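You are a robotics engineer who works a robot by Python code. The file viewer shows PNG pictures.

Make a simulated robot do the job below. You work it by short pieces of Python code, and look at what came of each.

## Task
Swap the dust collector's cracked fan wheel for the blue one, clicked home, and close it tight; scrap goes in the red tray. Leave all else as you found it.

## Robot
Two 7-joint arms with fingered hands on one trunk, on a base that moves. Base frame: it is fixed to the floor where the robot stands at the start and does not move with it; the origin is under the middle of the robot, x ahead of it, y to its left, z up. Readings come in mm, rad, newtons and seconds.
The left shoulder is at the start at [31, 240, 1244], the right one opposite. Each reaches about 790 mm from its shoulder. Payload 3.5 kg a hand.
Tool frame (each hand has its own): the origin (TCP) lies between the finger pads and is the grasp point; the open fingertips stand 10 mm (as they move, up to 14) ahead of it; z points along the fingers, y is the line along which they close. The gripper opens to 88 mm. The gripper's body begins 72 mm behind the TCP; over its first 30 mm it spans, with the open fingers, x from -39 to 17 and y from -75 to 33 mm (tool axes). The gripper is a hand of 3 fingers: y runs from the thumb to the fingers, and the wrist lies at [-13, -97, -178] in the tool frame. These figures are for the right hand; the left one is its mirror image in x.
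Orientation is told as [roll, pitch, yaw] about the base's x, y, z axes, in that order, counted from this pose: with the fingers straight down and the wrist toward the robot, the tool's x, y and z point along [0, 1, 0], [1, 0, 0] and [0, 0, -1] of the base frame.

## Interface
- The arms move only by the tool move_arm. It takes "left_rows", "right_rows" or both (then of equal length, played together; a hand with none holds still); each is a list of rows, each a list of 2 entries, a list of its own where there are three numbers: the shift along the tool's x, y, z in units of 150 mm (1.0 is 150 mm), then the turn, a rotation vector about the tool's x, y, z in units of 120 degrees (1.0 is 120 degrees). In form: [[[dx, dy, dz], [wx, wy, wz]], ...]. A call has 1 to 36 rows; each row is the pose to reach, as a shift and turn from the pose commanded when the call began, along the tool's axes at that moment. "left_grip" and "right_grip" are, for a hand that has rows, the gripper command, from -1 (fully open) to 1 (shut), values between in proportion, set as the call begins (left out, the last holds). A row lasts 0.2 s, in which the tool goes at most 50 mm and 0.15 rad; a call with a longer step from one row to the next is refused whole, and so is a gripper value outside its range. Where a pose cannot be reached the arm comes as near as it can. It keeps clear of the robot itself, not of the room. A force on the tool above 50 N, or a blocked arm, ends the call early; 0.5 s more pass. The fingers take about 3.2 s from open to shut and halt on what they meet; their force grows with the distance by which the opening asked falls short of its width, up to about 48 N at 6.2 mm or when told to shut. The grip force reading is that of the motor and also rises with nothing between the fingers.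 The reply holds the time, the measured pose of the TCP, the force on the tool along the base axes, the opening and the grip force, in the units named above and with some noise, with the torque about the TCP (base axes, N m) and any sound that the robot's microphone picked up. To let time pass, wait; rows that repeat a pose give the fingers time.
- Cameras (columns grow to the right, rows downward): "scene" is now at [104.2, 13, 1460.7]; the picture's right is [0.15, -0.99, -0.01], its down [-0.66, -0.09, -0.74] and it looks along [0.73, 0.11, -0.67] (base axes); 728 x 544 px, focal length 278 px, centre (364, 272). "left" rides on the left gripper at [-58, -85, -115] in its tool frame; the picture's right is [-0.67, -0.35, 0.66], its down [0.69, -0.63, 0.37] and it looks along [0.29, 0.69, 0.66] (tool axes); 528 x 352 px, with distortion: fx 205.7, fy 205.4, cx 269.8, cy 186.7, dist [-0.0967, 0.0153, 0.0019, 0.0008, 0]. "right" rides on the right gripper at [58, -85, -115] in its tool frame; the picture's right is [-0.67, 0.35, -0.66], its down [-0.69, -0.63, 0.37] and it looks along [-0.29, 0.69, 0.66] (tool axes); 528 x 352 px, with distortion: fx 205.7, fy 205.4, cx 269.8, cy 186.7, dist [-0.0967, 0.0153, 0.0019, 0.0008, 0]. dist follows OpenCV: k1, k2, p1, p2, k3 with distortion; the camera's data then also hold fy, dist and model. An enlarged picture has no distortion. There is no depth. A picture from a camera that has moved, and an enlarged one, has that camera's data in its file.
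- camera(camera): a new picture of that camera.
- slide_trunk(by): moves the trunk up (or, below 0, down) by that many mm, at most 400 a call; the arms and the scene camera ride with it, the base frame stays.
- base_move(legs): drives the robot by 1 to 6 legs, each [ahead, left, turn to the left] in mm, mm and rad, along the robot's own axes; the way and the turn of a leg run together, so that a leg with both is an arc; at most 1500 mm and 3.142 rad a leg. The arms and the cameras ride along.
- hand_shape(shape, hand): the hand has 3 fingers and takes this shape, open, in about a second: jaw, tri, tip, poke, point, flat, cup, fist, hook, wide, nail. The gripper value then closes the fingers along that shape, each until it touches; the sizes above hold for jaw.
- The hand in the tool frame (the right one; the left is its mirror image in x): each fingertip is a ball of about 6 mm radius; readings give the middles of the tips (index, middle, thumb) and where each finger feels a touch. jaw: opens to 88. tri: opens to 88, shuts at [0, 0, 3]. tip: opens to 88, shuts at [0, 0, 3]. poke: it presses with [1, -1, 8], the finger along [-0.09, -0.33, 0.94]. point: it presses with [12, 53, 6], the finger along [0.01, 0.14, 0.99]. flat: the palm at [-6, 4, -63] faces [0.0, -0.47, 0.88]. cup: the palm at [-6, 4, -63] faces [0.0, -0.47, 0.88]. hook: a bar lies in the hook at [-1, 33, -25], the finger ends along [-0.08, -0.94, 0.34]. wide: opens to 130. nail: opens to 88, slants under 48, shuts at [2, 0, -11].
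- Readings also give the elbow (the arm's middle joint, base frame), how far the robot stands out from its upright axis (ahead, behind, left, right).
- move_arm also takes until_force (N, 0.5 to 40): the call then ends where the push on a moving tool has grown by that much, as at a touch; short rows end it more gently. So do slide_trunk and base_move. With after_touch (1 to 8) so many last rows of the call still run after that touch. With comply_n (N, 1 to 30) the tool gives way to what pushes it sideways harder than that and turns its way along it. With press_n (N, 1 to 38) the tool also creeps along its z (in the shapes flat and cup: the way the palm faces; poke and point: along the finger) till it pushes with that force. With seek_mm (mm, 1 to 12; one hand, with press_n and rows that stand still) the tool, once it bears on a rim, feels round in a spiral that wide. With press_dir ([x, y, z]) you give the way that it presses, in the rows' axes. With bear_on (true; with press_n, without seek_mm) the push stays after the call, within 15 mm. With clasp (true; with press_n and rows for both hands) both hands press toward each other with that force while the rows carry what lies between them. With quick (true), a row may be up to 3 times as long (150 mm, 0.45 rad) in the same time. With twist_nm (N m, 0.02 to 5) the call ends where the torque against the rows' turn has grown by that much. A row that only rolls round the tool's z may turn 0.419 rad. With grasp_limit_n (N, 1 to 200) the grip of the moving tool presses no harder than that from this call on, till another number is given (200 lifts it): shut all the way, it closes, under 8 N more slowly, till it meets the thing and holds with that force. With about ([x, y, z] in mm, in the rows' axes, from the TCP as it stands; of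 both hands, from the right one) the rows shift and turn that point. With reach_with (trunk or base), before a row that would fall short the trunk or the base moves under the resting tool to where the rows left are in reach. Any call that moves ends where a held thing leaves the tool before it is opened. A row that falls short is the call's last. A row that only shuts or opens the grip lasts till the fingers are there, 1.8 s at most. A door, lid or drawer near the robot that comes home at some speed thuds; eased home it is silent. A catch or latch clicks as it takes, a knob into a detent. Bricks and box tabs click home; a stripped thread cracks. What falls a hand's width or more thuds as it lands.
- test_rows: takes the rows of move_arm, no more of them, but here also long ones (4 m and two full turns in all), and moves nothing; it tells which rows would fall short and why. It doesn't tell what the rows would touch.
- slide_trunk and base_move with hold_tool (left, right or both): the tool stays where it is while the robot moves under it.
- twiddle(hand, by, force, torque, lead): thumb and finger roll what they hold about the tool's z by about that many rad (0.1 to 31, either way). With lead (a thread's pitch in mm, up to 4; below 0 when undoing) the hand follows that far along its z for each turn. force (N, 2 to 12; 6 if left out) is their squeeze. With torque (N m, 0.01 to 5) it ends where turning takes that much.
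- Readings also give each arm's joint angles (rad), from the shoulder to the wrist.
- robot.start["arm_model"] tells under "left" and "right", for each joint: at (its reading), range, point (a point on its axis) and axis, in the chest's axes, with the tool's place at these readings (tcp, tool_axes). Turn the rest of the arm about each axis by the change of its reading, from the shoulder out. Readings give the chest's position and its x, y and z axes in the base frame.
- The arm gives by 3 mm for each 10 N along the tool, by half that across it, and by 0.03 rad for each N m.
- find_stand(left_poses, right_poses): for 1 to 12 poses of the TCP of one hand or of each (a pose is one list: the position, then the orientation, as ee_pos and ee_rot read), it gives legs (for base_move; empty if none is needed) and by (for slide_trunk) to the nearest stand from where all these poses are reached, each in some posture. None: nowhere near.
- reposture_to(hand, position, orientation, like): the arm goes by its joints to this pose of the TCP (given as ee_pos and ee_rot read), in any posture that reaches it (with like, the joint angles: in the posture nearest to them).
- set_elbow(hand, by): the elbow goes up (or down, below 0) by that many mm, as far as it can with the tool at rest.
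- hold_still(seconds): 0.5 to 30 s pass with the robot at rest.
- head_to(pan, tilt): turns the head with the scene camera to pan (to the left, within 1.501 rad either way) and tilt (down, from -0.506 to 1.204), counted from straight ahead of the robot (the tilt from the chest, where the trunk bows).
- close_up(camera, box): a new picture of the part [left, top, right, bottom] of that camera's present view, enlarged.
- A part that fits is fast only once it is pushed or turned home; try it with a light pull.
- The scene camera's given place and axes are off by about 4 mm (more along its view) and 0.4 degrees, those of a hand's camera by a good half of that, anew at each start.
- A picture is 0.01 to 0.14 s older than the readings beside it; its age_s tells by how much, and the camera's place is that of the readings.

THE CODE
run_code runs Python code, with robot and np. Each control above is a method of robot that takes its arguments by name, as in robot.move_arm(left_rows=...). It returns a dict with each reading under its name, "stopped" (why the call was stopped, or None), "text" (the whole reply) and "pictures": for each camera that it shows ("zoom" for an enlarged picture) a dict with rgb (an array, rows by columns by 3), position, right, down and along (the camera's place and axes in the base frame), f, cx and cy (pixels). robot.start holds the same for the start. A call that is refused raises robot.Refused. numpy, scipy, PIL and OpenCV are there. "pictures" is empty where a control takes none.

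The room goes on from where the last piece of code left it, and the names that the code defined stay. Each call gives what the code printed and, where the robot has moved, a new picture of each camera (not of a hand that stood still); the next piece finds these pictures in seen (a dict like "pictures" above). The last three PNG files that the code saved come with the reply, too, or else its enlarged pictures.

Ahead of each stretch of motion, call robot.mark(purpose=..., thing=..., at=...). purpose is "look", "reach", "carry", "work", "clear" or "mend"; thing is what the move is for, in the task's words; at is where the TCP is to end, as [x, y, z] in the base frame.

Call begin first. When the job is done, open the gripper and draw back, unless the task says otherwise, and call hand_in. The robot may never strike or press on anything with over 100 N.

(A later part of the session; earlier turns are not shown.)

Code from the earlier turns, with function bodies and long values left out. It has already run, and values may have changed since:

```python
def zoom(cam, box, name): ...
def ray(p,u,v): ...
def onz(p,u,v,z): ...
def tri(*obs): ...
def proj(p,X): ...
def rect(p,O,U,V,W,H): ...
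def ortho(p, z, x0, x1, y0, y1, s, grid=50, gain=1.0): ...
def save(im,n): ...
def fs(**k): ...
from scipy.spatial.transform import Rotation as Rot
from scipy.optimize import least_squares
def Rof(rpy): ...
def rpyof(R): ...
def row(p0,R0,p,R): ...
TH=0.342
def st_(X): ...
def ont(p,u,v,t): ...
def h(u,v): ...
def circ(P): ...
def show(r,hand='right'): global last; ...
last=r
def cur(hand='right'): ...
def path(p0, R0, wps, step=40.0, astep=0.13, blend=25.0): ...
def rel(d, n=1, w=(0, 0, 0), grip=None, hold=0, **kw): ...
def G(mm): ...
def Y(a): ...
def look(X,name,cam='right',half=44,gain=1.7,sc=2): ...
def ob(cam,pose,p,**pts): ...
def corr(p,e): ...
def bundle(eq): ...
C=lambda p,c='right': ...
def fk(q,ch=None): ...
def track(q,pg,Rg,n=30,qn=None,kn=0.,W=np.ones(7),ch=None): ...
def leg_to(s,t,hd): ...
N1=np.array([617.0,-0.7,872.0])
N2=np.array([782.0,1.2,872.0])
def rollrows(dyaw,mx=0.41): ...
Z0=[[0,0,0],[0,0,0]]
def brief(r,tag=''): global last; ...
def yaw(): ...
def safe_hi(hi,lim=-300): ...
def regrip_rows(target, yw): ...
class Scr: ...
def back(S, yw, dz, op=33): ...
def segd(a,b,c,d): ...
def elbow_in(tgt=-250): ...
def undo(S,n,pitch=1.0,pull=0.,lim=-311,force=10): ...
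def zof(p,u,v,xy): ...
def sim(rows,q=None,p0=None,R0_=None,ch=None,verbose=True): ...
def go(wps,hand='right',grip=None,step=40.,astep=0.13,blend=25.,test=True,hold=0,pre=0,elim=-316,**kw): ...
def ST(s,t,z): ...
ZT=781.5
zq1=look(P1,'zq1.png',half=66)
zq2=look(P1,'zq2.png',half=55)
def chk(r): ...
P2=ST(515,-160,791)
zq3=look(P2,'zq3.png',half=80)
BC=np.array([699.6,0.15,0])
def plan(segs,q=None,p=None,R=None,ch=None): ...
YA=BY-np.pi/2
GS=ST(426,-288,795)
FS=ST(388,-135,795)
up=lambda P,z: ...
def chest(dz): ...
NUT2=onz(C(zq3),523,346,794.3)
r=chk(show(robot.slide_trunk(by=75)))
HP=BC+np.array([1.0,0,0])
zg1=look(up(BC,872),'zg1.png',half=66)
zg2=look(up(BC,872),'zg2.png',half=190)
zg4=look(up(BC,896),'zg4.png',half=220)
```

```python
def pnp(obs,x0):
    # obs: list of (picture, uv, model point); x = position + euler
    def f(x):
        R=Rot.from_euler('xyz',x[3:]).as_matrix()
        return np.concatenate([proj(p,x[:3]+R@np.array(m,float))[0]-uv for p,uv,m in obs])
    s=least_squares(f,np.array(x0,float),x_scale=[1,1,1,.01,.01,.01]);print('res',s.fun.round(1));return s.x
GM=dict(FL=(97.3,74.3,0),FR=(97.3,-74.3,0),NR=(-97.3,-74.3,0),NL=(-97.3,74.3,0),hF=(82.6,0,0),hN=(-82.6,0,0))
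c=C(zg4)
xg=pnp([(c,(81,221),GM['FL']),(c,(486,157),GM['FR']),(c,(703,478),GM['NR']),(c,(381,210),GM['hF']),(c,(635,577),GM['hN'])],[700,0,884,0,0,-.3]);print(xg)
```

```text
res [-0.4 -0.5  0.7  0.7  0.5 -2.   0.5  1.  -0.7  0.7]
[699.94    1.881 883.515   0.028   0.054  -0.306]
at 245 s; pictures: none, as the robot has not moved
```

```python
def held(x):
    p,R=cur();Ro=Rot.from_euler('xyz',x[3:]).as_matrix();return R.T@(x[:3]-p),R.T@Ro
def handfor(H,P,rpy):
    R=Rot.from_euler('xyz',rpy).as_matrix()@H[1].T;return np.array(P,float)-R@H[0],R
HG=held(xg)
robot.mark(purpose='carry',thing='grille',at=list(GS))
chk(go([handfor(HG,up(BC,897),[0,0,-.3]),handfor(HG,ST(560,-245,897),[0,0,0.05]),handfor(HG,ST(420,-286,893),[0,0,TH]),handfor(HG,ST(422,-286,ZT+20),[0,0,TH])],step=32,blend=12))
zg5=look(up(GS,800),'zg5.png',half=220)
print(proj(C(zg5),[cur()[0]+cur()[1]@(HG[0]+HG[1]@np.array(GM[k])) for k in GM]))
```

```text
sim: min elbow t -173 wrist t -195 placard 79 elbow z 932 |q6| -2.29 q4 1.01 q2 0.06 end [-0.23   0.142  0.305  2.045  0.179 -1.812  1.728] [  85. -173.  941.]
t 247.8 stopped None
  pos [492.0, -127.8, 809.7] rot [0.048, -0.048, -0.916] F [0.2, 0.2, -1.5] T [0.0, -0.03, 0.01] gap 6.3 gf 24.1
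  tips [[3.7, 8.3, 2.4], [-9.8, 7.9, 2.7], [-2.1, -8.0, 1.9]] q [-0.26, 0.267, 0.215, 2.047, 0.279, -1.885, 1.892] elbow st [  82. -205.  949.]
   right_touch : [[4.6, 5.0, 3.0], [-9.9, 4.5, 3.3], [-0.4, -4.6, 1.7]]
   right joints allow a turn about the tool's z of : [2.618, -6.109]
   stops so far : 1
[[112.515 230.865]
 [519.539 162.663]
 [736.327 480.475]
 [587.929 902.185]
 [413.982 217.558]
 [666.791 583.771]]
at 248 s; pictures: scene, right, zg5.png
```

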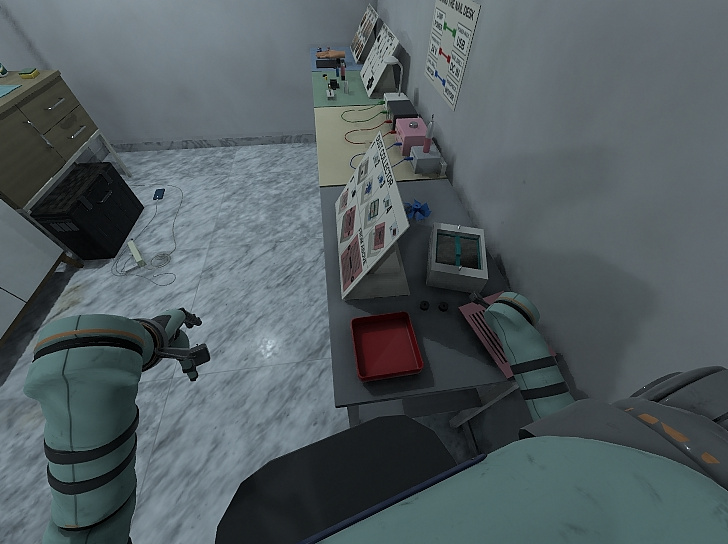

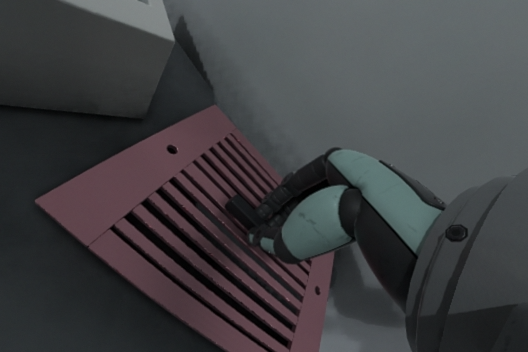

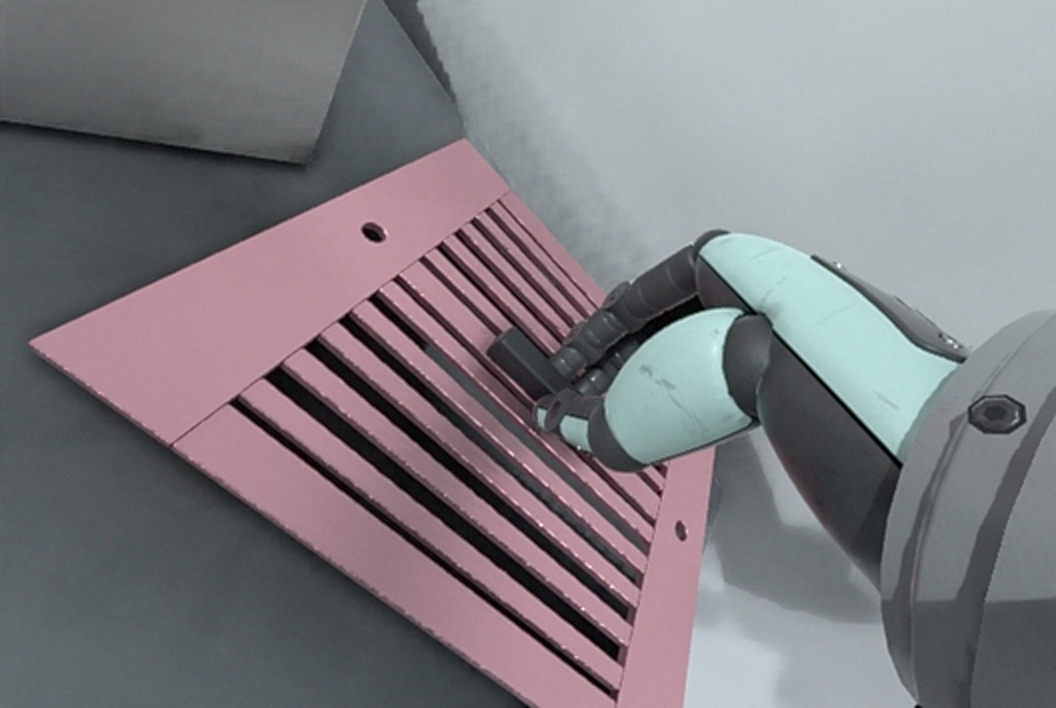

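```python
c=C(zg5)
xg=pnp([(c,(28,343),GM['FL']),(c,(466,137),GM['FR']),(c,(374,231),GM['hF']),(c,(682,530),GM['hN'])],[492,-128,800,0,0,.6]);print(xg,st_(xg[:3]))
Rg=Rot.from_euler('xyz',xg[3:]).as_matrix()
for k in GM: print(k,st_(xg[:3]+Rg@np.array(GM[k])))
zg6=look(up(GS,800),'zg6.png',half=220)
zs2=look(up(BC,850),'zs2.png',cam='scene',half=61,gain=1.6)
```

```text
res [ 0.1 -0.2 -0.5 -0.6  0.2  0.6  0.1  0.2]
[ 492.796 -128.122  802.477    0.022   -0.03     0.603] [ 421.287 -285.972  802.477]
FL [ 496.041 -189.129  807.078]
FR [ 534.461 -332.639  803.794]
NR [ 346.534 -382.815  797.876]
NL [ 308.114 -239.305  801.16 ]
hF [ 501.055 -264.674  804.989]
hN [ 341.52  -307.27   799.965]
at 248 s; pictures: zg6.png, zs2.png
```

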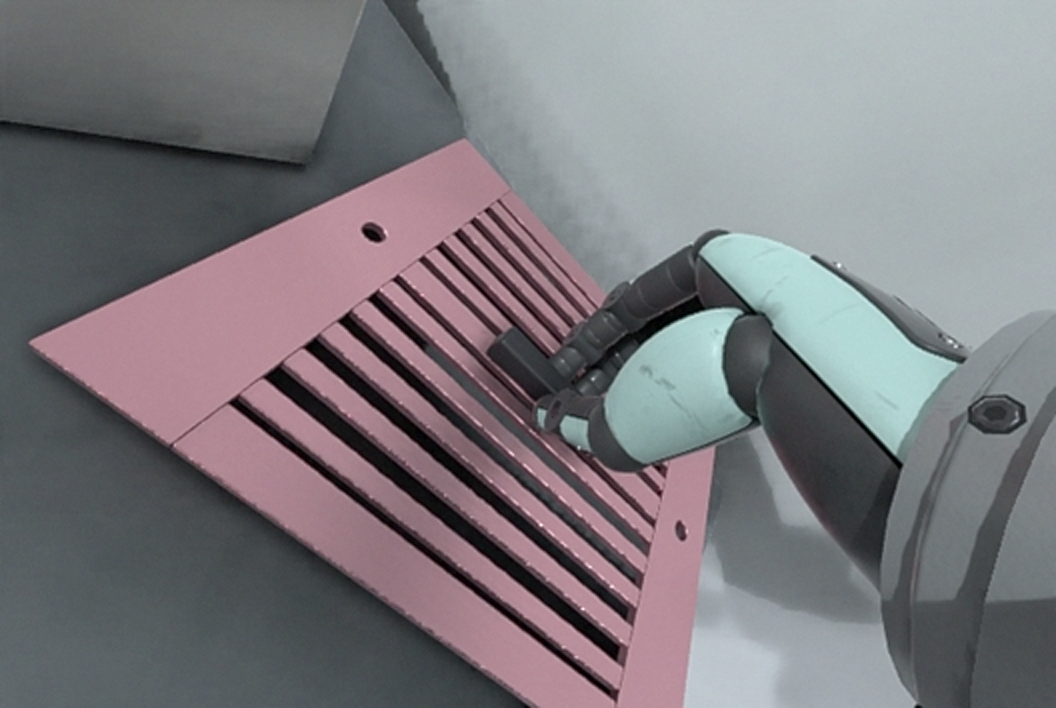

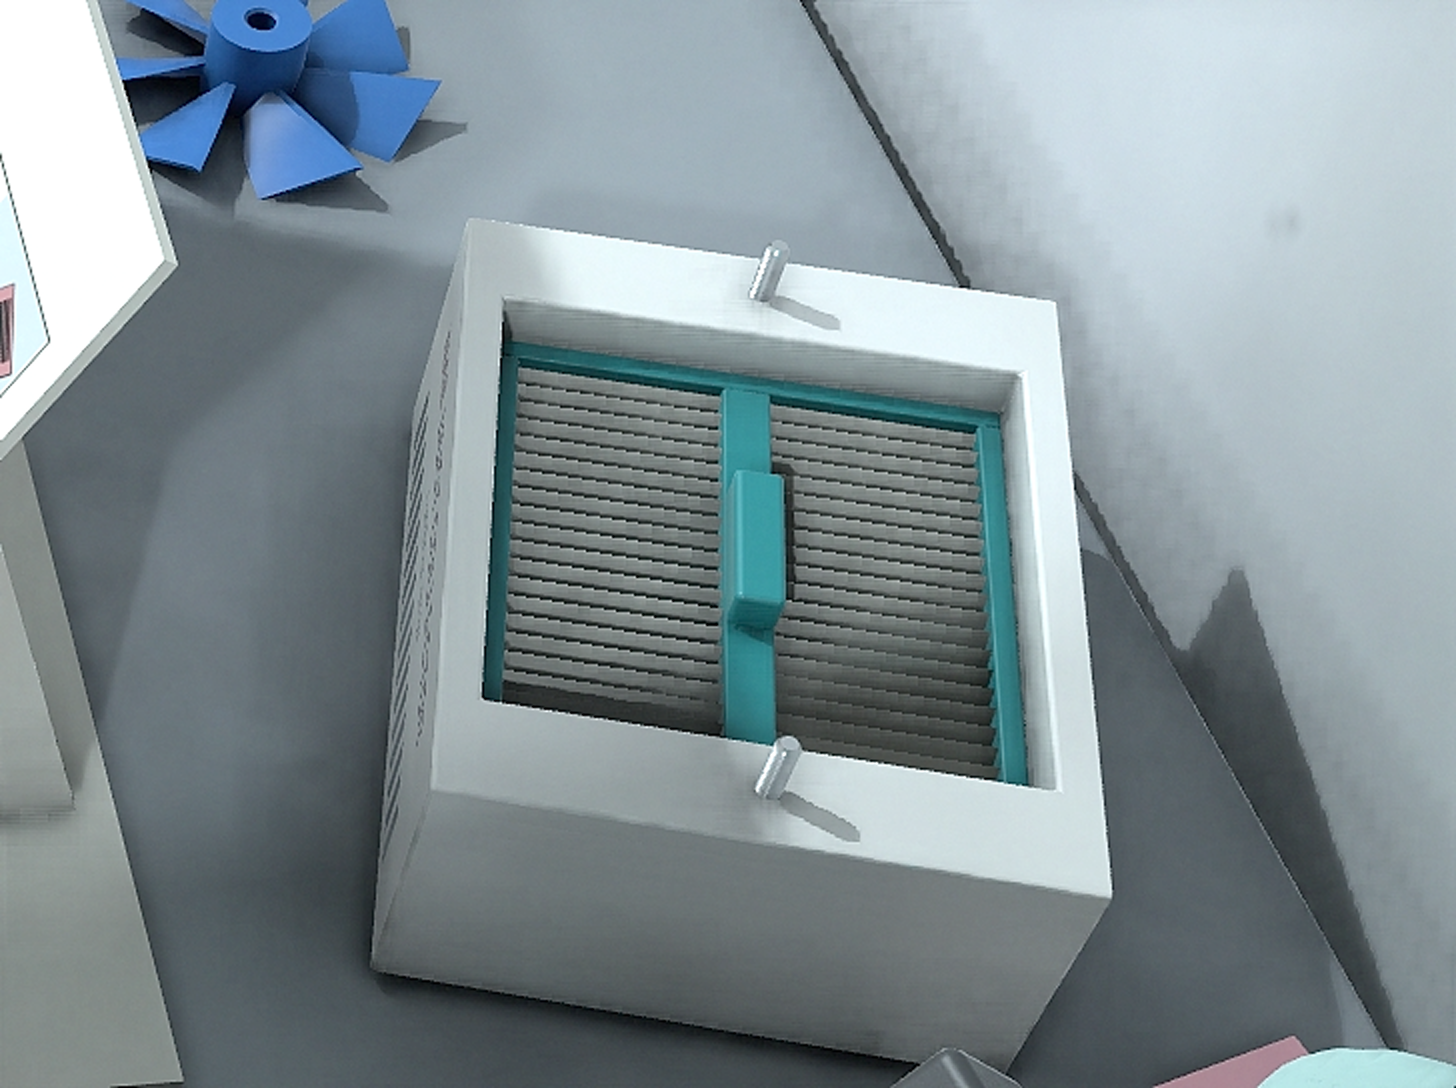

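```python
HG=held(xg)
chk(go([handfor(HG,ST(422,-285,ZT+10),[0,0,TH])],astep=0.08))
rel([0,0,-12],n=4,until_force=3.5)
zg7=look(up(GS,790),'zg7.png',half=220)
```

```text
sim: min elbow t -200 wrist t -189 placard 228 elbow z 937 |q6| -2.05 q4 1.92 q2 0.13 end [-0.126  0.133  0.273  1.921  0.154 -2.046  2.066] [ 115. -163.  937.]
t 249.2 stopped None
  pos [494.7, -126.8, 798.6] rot [0.016, -0.067, -1.167] F [-0.3, 0.2, -1.5] T [-0.03, -0.02, 0.03] gap 6.4 gf 24.3
  tips [[3.7, 8.3, 2.4], [-9.8, 7.9, 2.7], [-2.1, -8.0, 1.9]] q [-0.145, 0.209, 0.223, 1.925, 0.25, -2.094, 2.15] elbow st [ 112. -181.  941.]
   right_touch : [[4.2, 6.4, 2.2], [-10.2, 4.5, 2.8], [-1.5, -5.1, 1.7]]
   right joints allow a turn about the tool's z of : [2.094, -6.283]
   stops so far : 1
t 250.5 stopped stopped in row 4 (right hand): the force on the tool changed by as much as was asked; the commanded pose now lies on the row's line, as far along as the tool got
  pos [493.4, -127.3, 793.5] rot [0.017, -0.065, -1.176] F [0.2, -0.2, -0.6] T [-0.02, 0.0, 0.01] gap 6.5 gf 24.2
  tips [[3.7, 8.3, 2.4], [-9.8, 7.9, 2.7], [-2.1, -8.0, 1.9]] q [-0.145, 0.204, 0.222, 1.911, 0.239, -2.082, 2.155] elbow st [ 114. -183.  942.]
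   right_touch : [[4.1, 5.7, 1.7], [-9.7, 4.4, 2.9], [-0.9, -4.9, 1.9]]
   right joints allow a turn about the tool's z of : [2.094, -6.283]
   stops so far : 1
   stopped in row 4 (right hand) : the force on the tool changed by as much as was asked; the commanded pose now lies on the row's line, as far along as the tool got
at 250 s; pictures: scene, right, zg7.png
```

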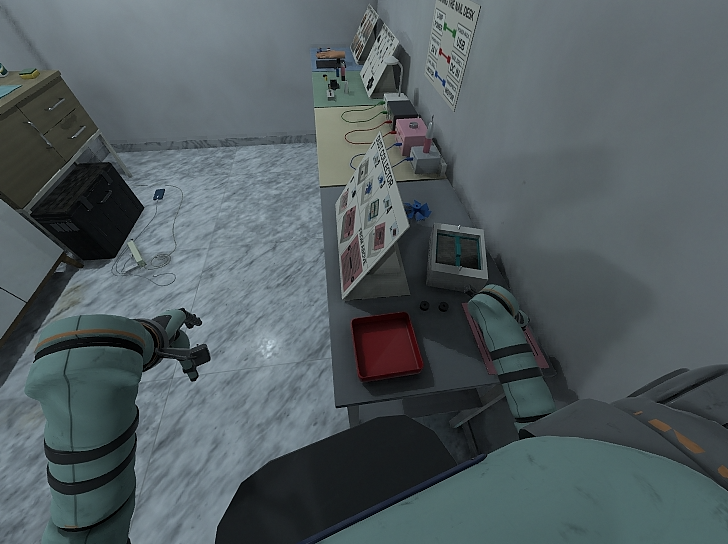

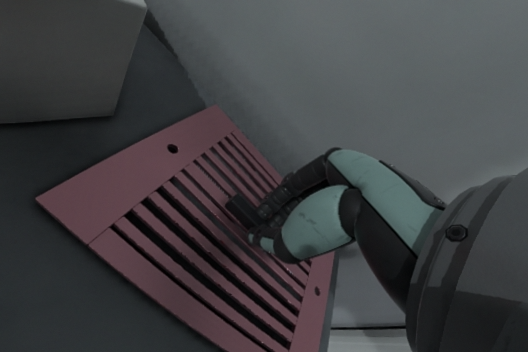

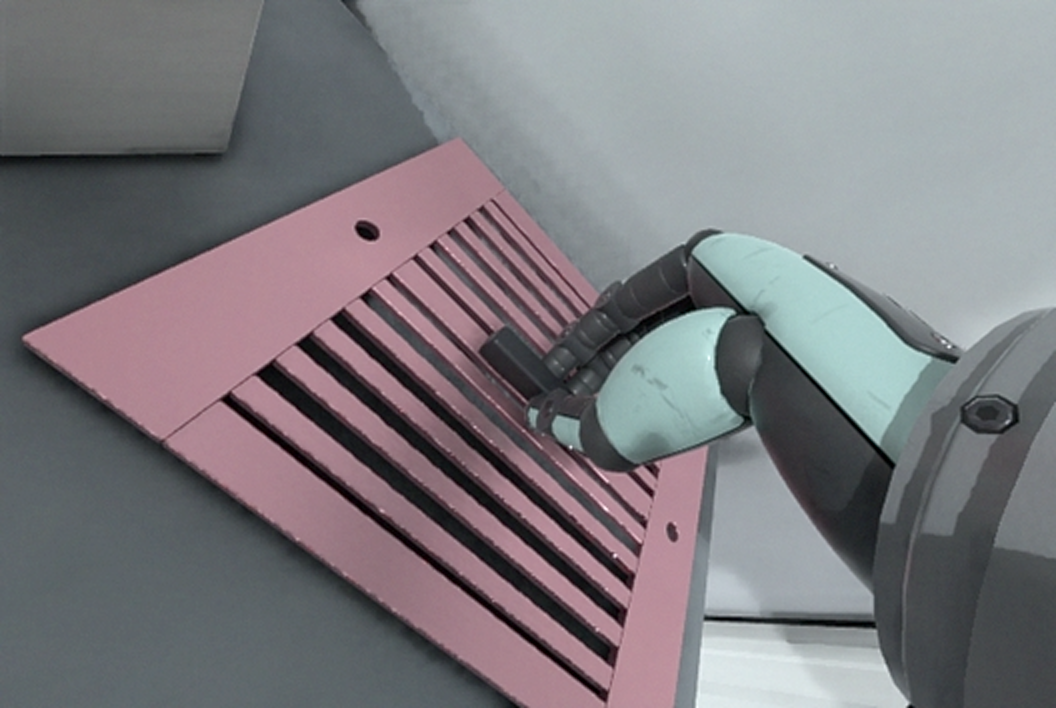

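```python
c=C(zs2,'scene')
print(proj(c,[N1,N2]))
for uv in [(502,298),(1028,372),(1061,790),(482,699)]:print('opening',onz(c,*uv,855.9))
for z in [852,854]:print('handle',[onz(c,*uv,z) for uv in [(735,471),(781,476),(785,603),(736,597)]])
for z in [840,842]:print('frame',[onz(c,*uv,z) for uv in [(512,342),(1001,412)]])
robot.mark(purpose='clear',thing='grille',at=list(up(GS,820)))
def release(op,lift=22):
    p,R=cur();d=R.T@np.array([0,0,1.])/150
    return brief(robot.move_arm(right_rows=[Z0,[list(map(float,d*6)),[0,0,0]],[list(map(float,d*lift)),[0,0,0]]],right_grip=G(op)))
release(26)
zg8=look(up(GS,790),'zg8.png',half=220)
robot.mark(purpose='reach',thing='filter handle',at=[700,0,851])
chk(go([(ST(470,-278,895),Y(-1.28)),(up(HP,897),Y(YA)),(up(HP,872),Y(YA))],blend=18))
zf1=look(up(BC,850),'zf1.png',half=66)
zf2=look(up(BC,850),'zf2.png',half=170)
```

```text
[[792.196 743.18 ]
 [782.666 245.03 ]]
opening [765.084  66.49  855.9  ]
opening [767.461 -63.615 855.9  ]
opening [630.935 -64.595 855.9  ]
opening [629.203  64.407 855.9  ]
handle [array([720.193,   6.969, 852.   ]), array([720.974,  -4.075, 852.   ]), array([678.624,  -4.928, 852.   ]), array([677.992,   6.462, 852.   ])]
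handle [array([718.091,   7.498, 854.   ]), array([718.87 ,  -3.508, 854.   ]), array([676.665,  -4.358, 854.   ]), array([676.036,   6.993, 854.   ])]
frame [array([767.053,  60.551, 840.   ]), array([769.098, -62.364, 840.   ])]
frame [array([764.837,  60.889, 842.   ]), array([766.875, -61.613, 842.   ])]
 t 252.6 [493.4, -126.9, 815.1] rot [0.015, -0.064, -1.175] F [-0.4, -0.1, -0.2] Tz -0.01 gap 25.9 el -184  {}
sim: min elbow t -178 wrist t -180 placard 94 elbow z 939 |q6| -2.55 q4 0.75 q2 0.12 end [ 0.862  0.335  0.385  0.753  0.189 -2.214  2.556] [ 393. -123. 1067.]
t 254.9 stopped None
  pos [699.8, -0.2, 871.9] rot [-0.002, -0.001, -1.559] F [1.1, -0.4, -1.0] T [-0.01, 0.02, -0.01] gap 26.0 gf 0.1
  tips [[4.7, 18.2, 2.7], [-9.6, 19.6, 4.4], [-0.5, -20.0, 2.1]] q [0.846, 0.319, 0.41, 0.808, 0.183, -2.248, 2.546] elbow st [ 390. -123. 1060.]
   right joints allow a turn about the tool's z of : [0.175, -3.316]
   stops so far : 1
at 255 s; pictures: scene, right, zg8.png, zf1.png, zf2.png
```

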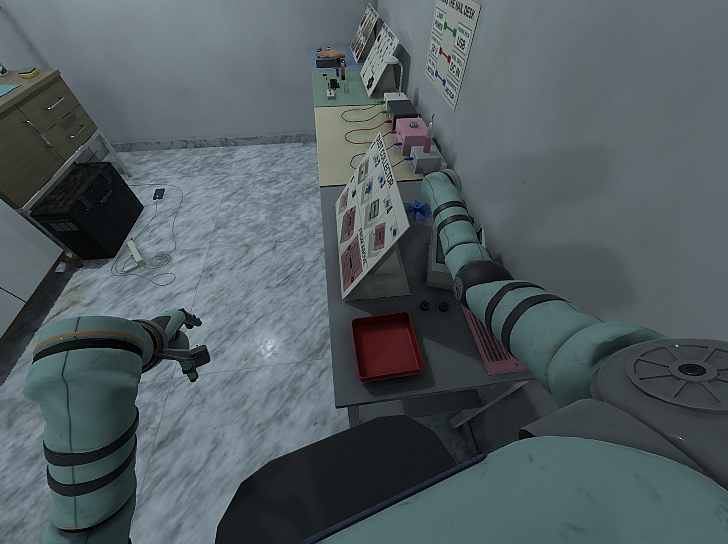

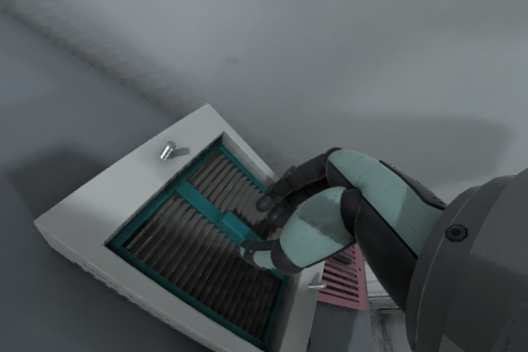

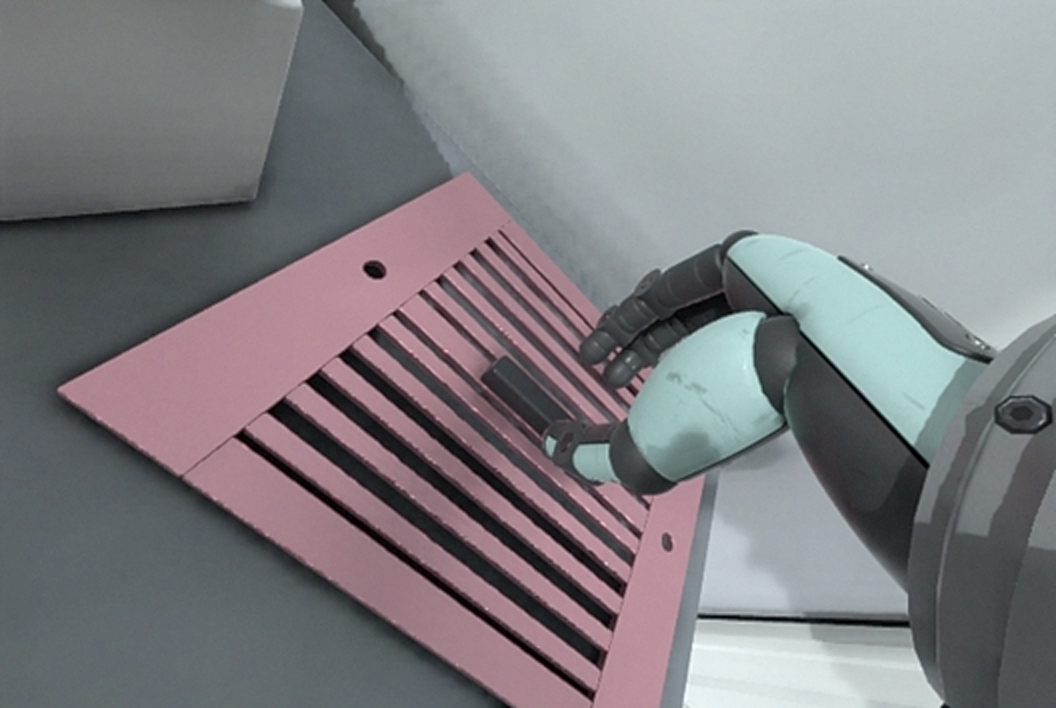

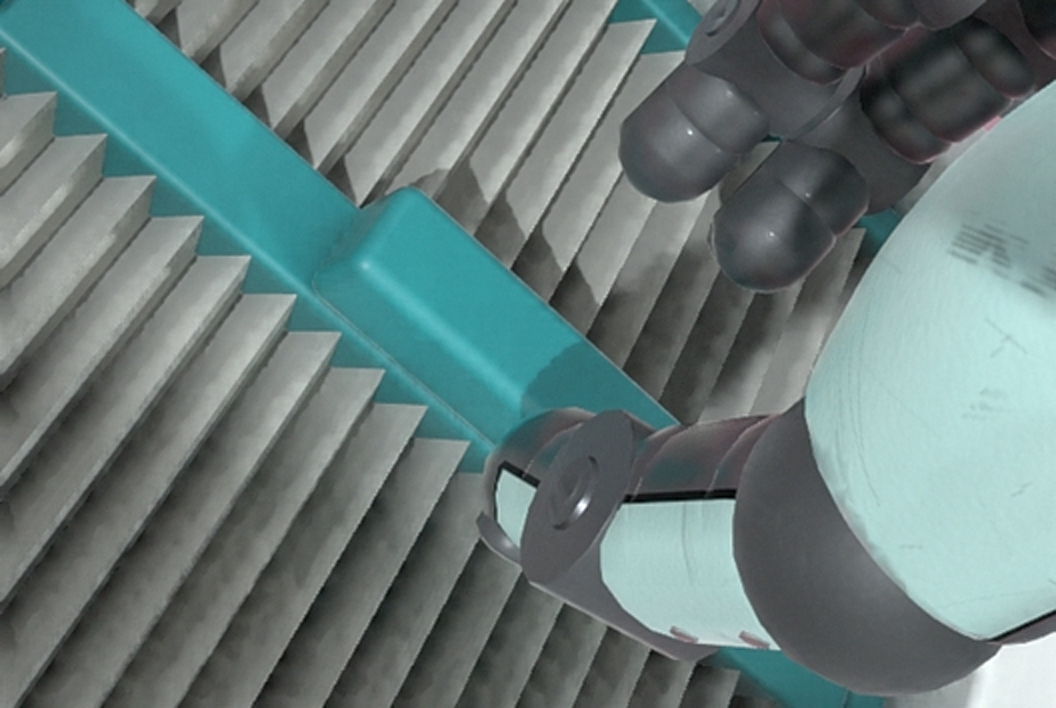

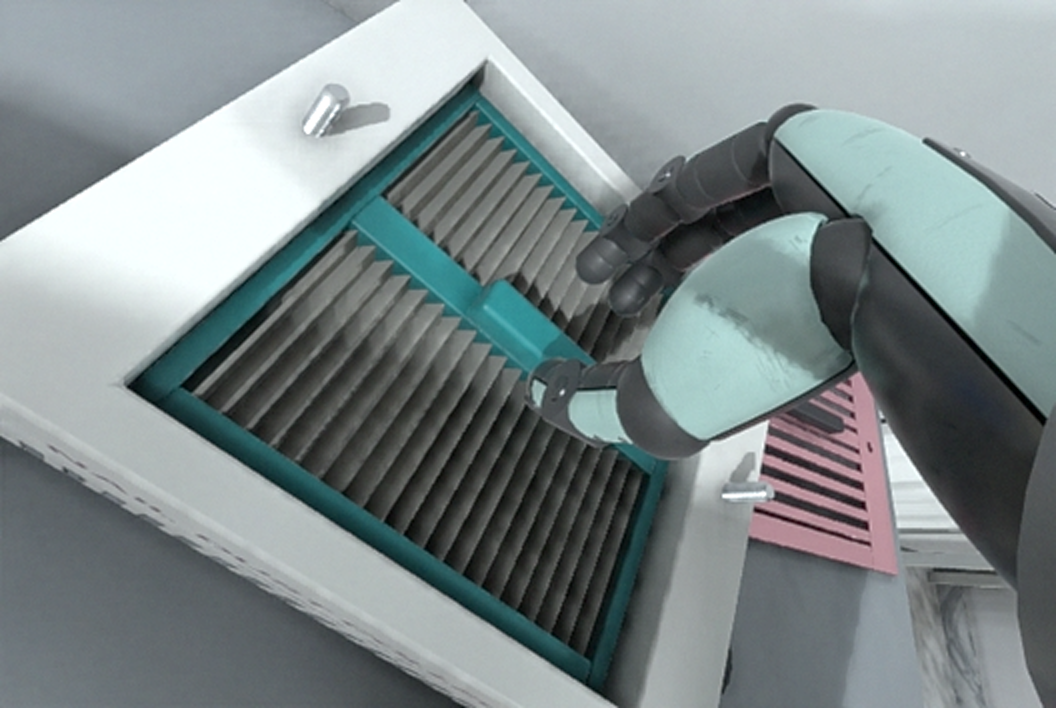

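```python
cs=dict(C(zs2,'scene'));cs['cx']-=5
print('handle FL',tri((cs,737,473),(C(zf1),365,264)),'FR',tri((cs,779,477),(C(zf1),412,190)))
print('bar FL',tri((cs,724,389),(C(zf2),356,218)),'bar FR',tri((cs,769,395),(C(zf2),381,195)))
print('open FL',tri((cs,502,298),(C(zf2),124,384)),'FR',tri((cs,1028,372),(C(zf2),488,58)))
print('studs',onz(C(zf2),337,90,872),onz(C(zf2),771,492,872))
c=C(zg8)
xgT=pnp([(c,(57,388),GM['FL']),(c,(468,171),GM['FR']),(c,(374,269),GM['hF']),(c,(668,541),GM['hN']),(C(zf2),(897,575),GM['NL']),(C(zf2),(870,447),GM['hN'])],[492,-128,785,0,0,.34]);print(xgT,st_(xgT[:3]))
```

```text
handle FL (array([720.038,   5.789, 851.416]), [0.6690875474658718, 0.6690875474658132]) FR (array([720.527,  -4.091, 851.668]), [0.8154793407725172, 0.8154793407725315])
bar FL (array([760.6  ,   6.078, 841.129]), [0.3013585562540993, 0.30135855625416336]) bar FR (array([760.659,  -4.774, 841.057]), [0.7342476917057489, 0.7342476917058003])
open FL (array([766.472,  65.838, 854.827]), [0.7601667207548911, 0.760166720754824]) FR (array([769.628, -64.844, 852.756]), [1.4171142549200408, 1.4171142549201206])
studs [782.93    2.836 872.   ] [616.582   0.805 872.   ]
res [ 0.1 -0.1 -0.  -0.3 -0.2  0.2 -0.4  0.5  0.3 -0.5  0.2 -0.1]
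[ 492.204 -123.769  784.476   -0.009    0.009    0.335] [ 422.19  -281.673  784.476]
at 255 s; pictures: none, as the robot has not moved
```

```python
chk(go([([700.5,0.6,850.6],Y(YA))],step=12))
show(robot.move_arm(right_rows=[Z0,Z0],right_grip=1,grasp_limit_n=12))
GF=cur()
zf3=look(up(BC,850),'zf3.png',half=170)
robot.mark(purpose='carry',thing='filter',at=list(FS))
rel([0,0,50],n=8,until_force=7,hold=1)
zf4=look(up(BC,900),'zf4.png',half=170)
```

```text
sim: min elbow t -124 wrist t -139 placard 93 elbow z 1061 |q6| -2.21 q4 0.70 q2 0.33 end [ 0.856  0.339  0.365  0.696  0.171 -2.138  2.553] [ 395. -124. 1064.]
t 255.9 stopped None
  pos [700.2, 1.2, 852.8] rot [0.006, -0.001, -1.558] F [0.6, 0.6, 0.7] T [0.01, -0.01, -0.01] gap 26.0 gf 0.0
  tips [[4.7, 18.2, 2.7], [-9.6, 19.6, 4.4], [-0.5, -20.0, 2.1]] q [0.85, 0.333, 0.372, 0.721, 0.168, -2.147, 2.55] elbow st [ 391. -122. 1067.]
   right joints allow a turn about the tool's z of : [0.175, -3.142]
   stops so far : 1
t 257.6 stopped None
  pos [701.5, 0.6, 851.0] rot [0.004, -0.001, -1.557] F [0.1, -1.8, -0.2] T [-0.04, -0.01, 0.02] gap 8.8 gf 11.9
  tips [[5.0, 9.0, 3.6], [-10.0, 9.9, 3.2], [0.2, -9.9, 1.5]] q [0.848, 0.333, 0.372, 0.721, 0.168, -2.147, 2.548] elbow st [ 392. -122. 1061.]
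   left_mean force : [0.15, 0.02, -0.2]
   right_mean force : [0.0, -1.21, 0.18]
   right_touch : [[5.5, 6.3, 3.4], [-10.1, 6.8, 2.6], [-0.6, -6.2, 1.8]]
   right joints allow a turn about the tool's z of : [0.175, -3.142]
   stops so far : 1
t 260.0 stopped None
  pos [700.1, 1.0, 901.5] rot [0.006, 0.0, -1.557] F [0.2, 0.4, -0.3] T [0.02, 0.01, 0.0] gap 8.3 gf 11.8
  tips [[5.0, 9.0, 3.6], [-10.3, 8.4, 3.1], [-0.7, -10.9, 2.6]] q [0.857, 0.291, 0.471, 0.918, 0.168, -2.351, 2.529] elbow st [ 390. -113. 1060.]
   right_touch : [[5.0, 4.2, 3.7], [-10.4, 5.2, 1.9], [0.5, -8.1, 2.4]]
   right joints allow a turn about the tool's z of : [0.349, -3.316]
   stops so far : 1
at 260 s; pictures: scene, right, zf3.png, zf4.png
```

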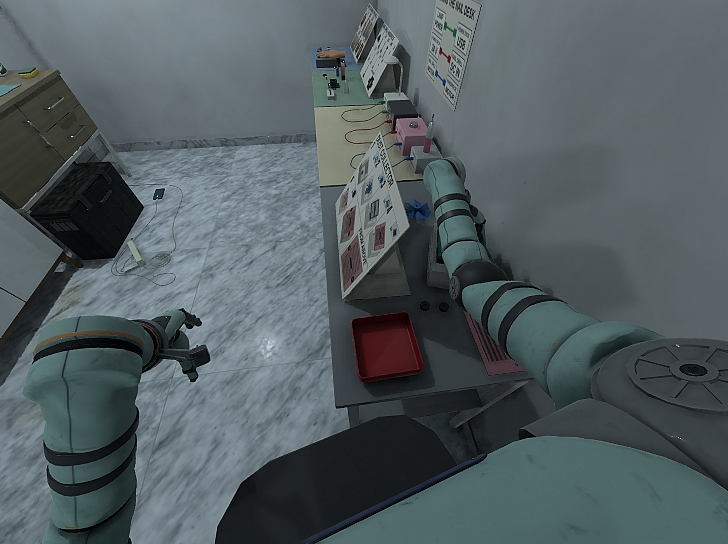

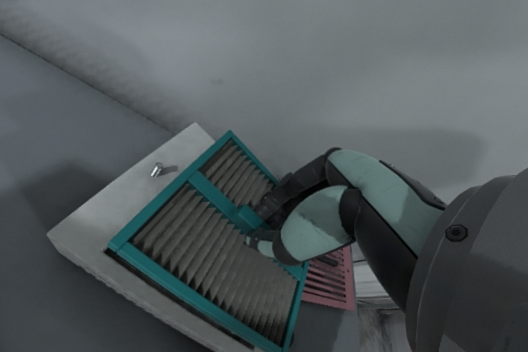

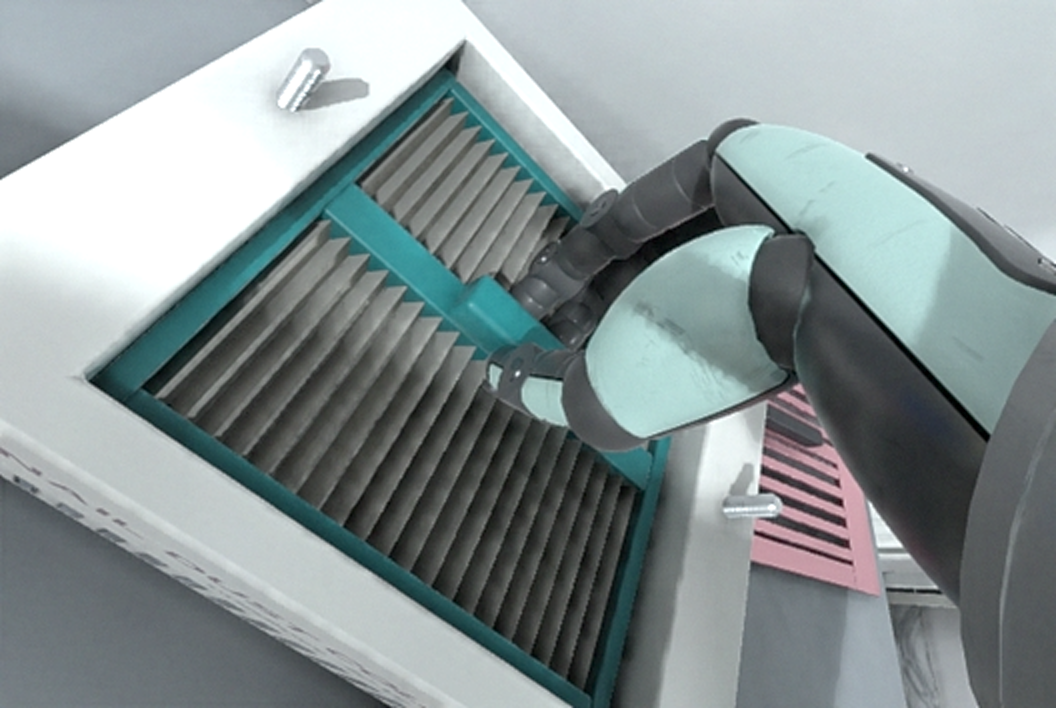

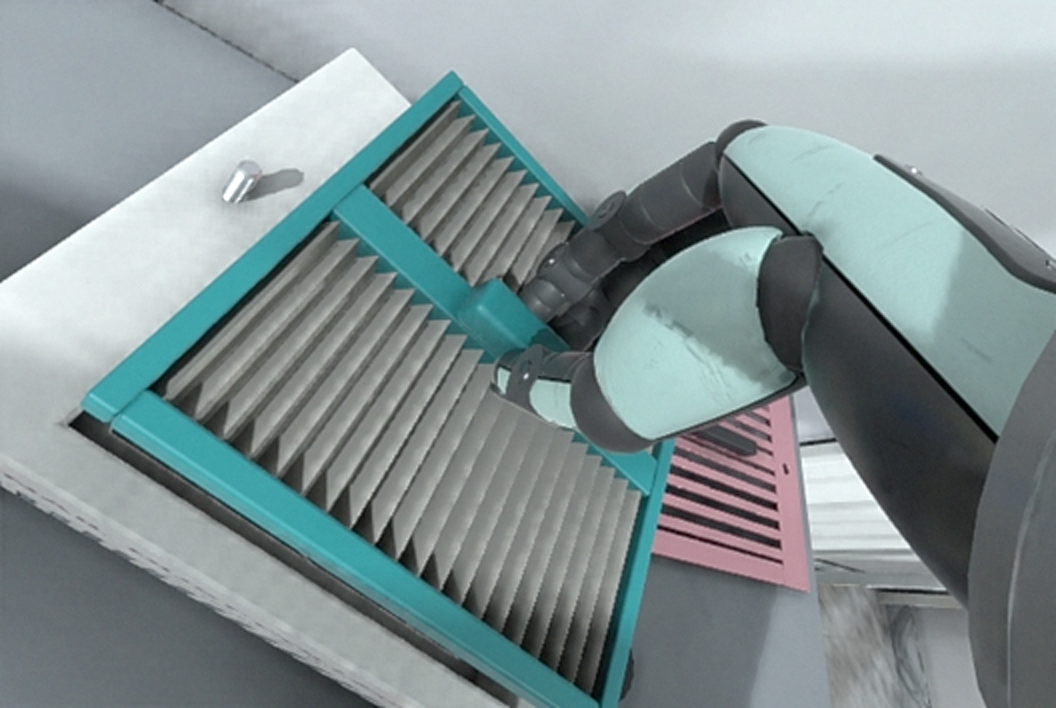

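```python
c=C(zf4)
for uv in [(86,396),(455,70),(333,210),(364,183),(150,388),(593,700),(648,484)]:print(uv,onz(c,*uv,891.5))
A=onz(c,86,396,891.5);print('thick',zof(c,80,409,A), zof(c,111,430,onz(c,117,415,891.5)))
zt=look([400,110,790],'zt.png',cam='scene',half=80,gain=1.6,sc=1)
save(ortho(C(zt,'scene'),ZT,250,600,-100,280,2.5,grid=50),'o1.png')
```

```text
(86, 396) [765.068  65.292 891.5  ]
(455, 70) [765.821 -62.341 891.5  ]
(333, 210) [759.861   6.766 891.5  ]
(364, 183) [759.519  -5.285 891.5  ]
(150, 388) [758.937  59.011 891.5  ]
(593, 700) [637.99   58.681 891.5  ]
(648, 484) [639.094   4.299 891.5  ]
thick [764.913  65.232 878.11 ] [758.487  64.981 876.244]
at 260 s; pictures: zt.png, o1.png
```

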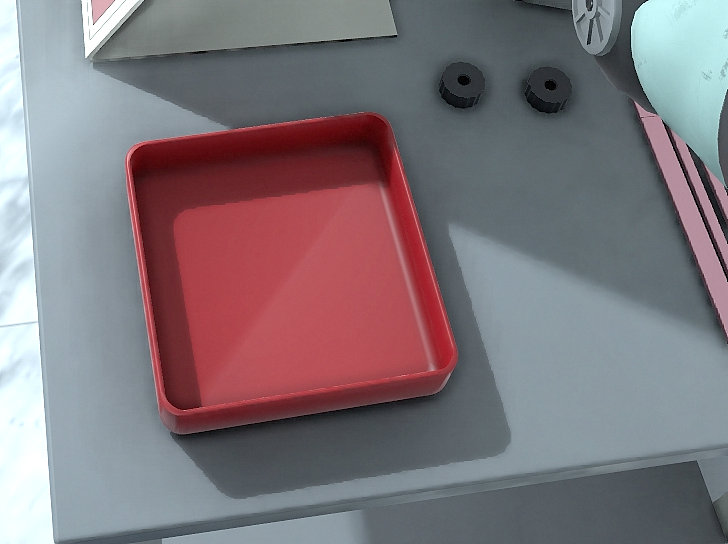

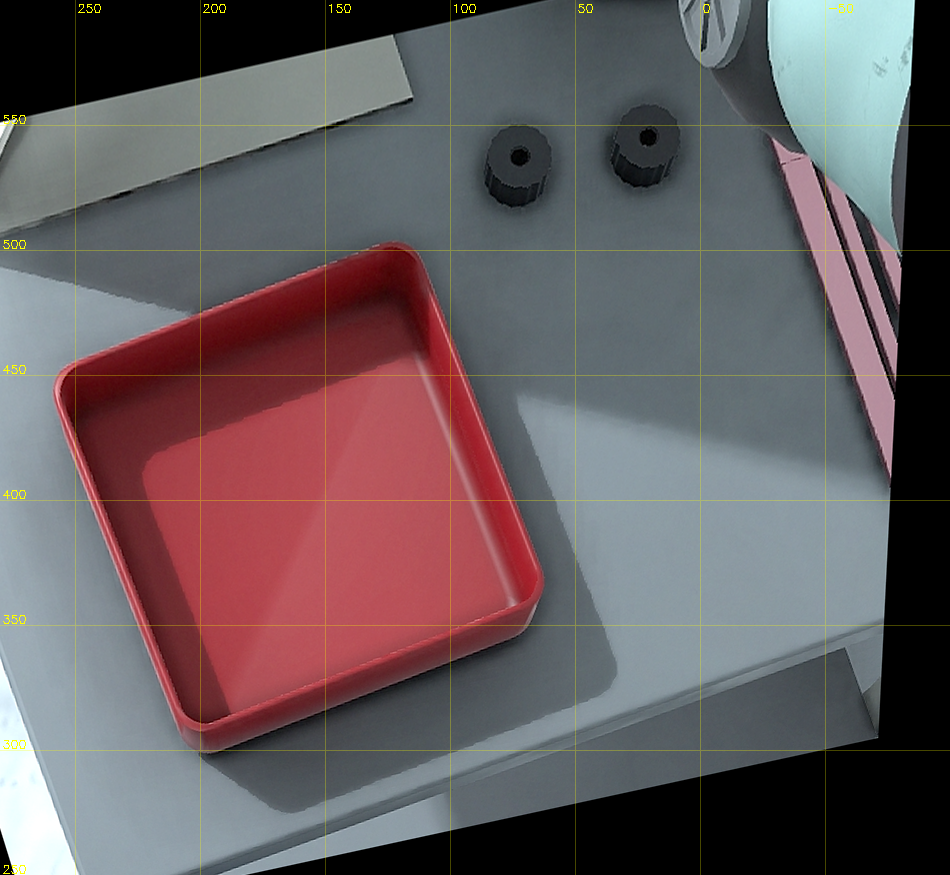

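```python
FS=ST(415,-132,805);YS=TH-np.pi/2
robot.mark(purpose='carry',thing='filter',at=list(FS))
chk(go([([695,0,908],Y(YA)),(ST(520,-200,906),Y(-1.3)),(ST(450,-165,895),Y(YS)),(up(FS,850),Y(YS)),(up(FS,822),Y(YS))],step=32,blend=12))
zf5=look(up(FS,812),'zf5.png',half=220)
```

```text
sim: min elbow t -108 wrist t -135 placard 80 elbow z 934 |q6| -2.64 q4 1.03 q2 -0.17 end [-0.047 -0.131  0.03   2.012  0.126 -2.448  2.401] [125. -72. 934.]
t 263.2 stopped None
  pos [434.7, 16.0, 823.5] rot [-0.003, 0.004, -1.234] F [0.5, -0.5, -0.9] T [0.01, 0.0, -0.02] gap 7.0 gf 11.8
  tips [[6.3, 8.5, 4.7], [-8.7, 9.3, 3.1], [-0.7, -10.9, 2.6]] q [-0.035, -0.016, -0.042, 2.007, 0.398, -2.653, 2.656] elbow st [ 132. -102.  931.]
   right_touch : [[5.9, 5.1, 4.0], [-9.1, 5.1, 2.8], [-0.1, -6.0, 1.5]]
   right joints allow a turn about the tool's z of : [0.175, -2.618]
   stops so far : 1
at 263 s; pictures: scene, right, zf5.png
```

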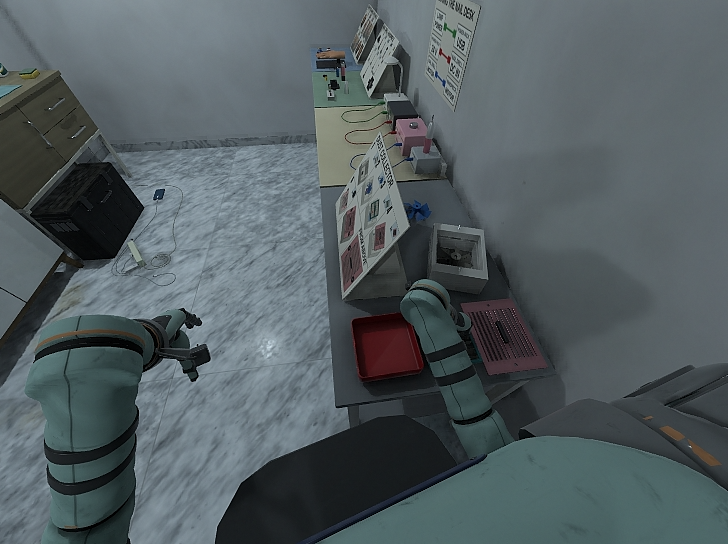

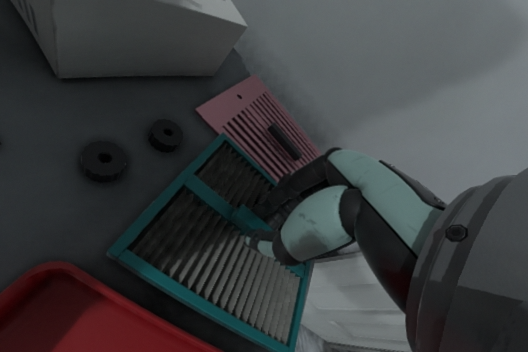

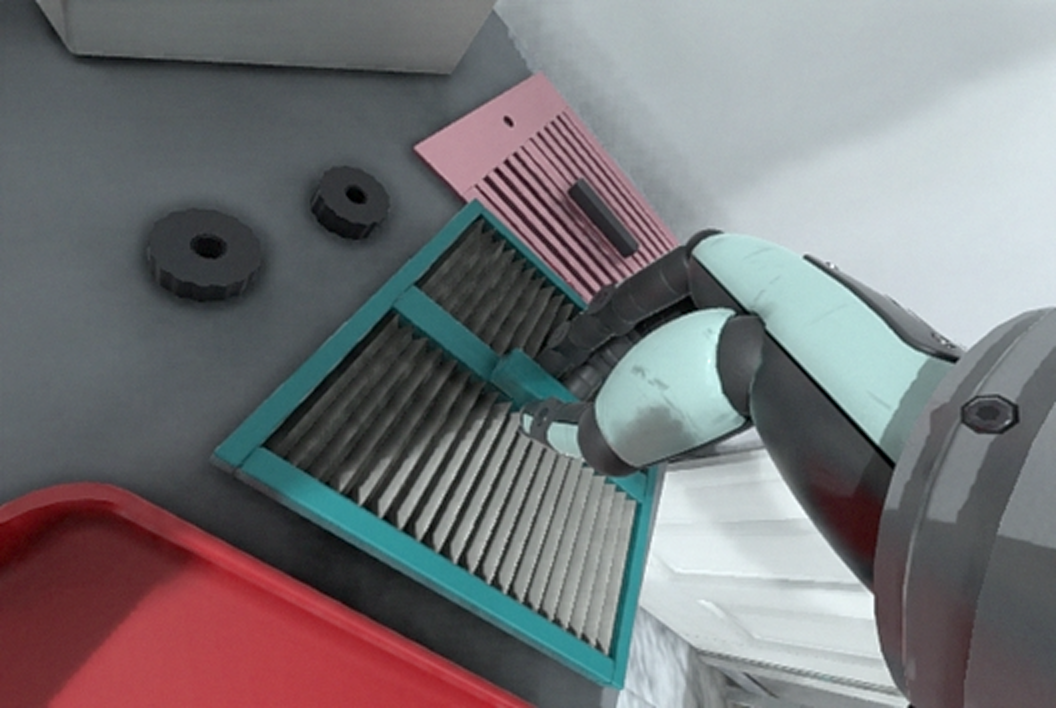

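```python
r=rel([0,0,-28],n=7,until_force=2.5)
assert r['stopped'] and r['right_ee_pos'][2]<810
FG=cur()
robot.mark(purpose='clear',thing='filter',at=list(up(FS,830)))
release(28)
zf6=look(up(FS,800),'zf6.png',half=170)
zs3=look(up(BC,830),'zs3.png',cam='scene',half=45,gain=2.2)
```

```text
t 265.3 stopped stopped in row 7 (right hand): the force on the tool changed by as much as was asked; the commanded pose now lies on the row's line, as far along as the tool got
  pos [435.2, 16.9, 800.5] rot [-0.003, 0.004, -1.234] F [-0.1, -0.1, 0.0] T [0.0, -0.02, -0.03] gap 7.1 gf 12.5
  tips [[4.0, 8.5, 3.6], [-8.7, 9.3, 3.1], [-0.7, -10.9, 2.6]] q [-0.052, -0.019, -0.045, 1.944, 0.295, -2.505, 2.587] elbow st [129. -99. 932.]
   right_touch : [[3.7, 6.0, 3.5], [-9.6, 4.6, 3.3], [0.0, -7.4, 1.4]]
   right joints allow a turn about the tool's z of : [0.175, -2.618]
   stops so far : 1
   stopped in row 7 (right hand) : the force on the tool changed by as much as was asked; the commanded pose now lies on the row's line, as far along as the tool got
 t 267.3 [434.6, 16.8, 823.0] rot [-0.003, 0.004, -1.234] F [-0.1, 0.2, -0.6] Tz 0.0 gap 28.5 el -96  {}
at 267 s; pictures: scene, right, zf6.png, zs3.png
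```

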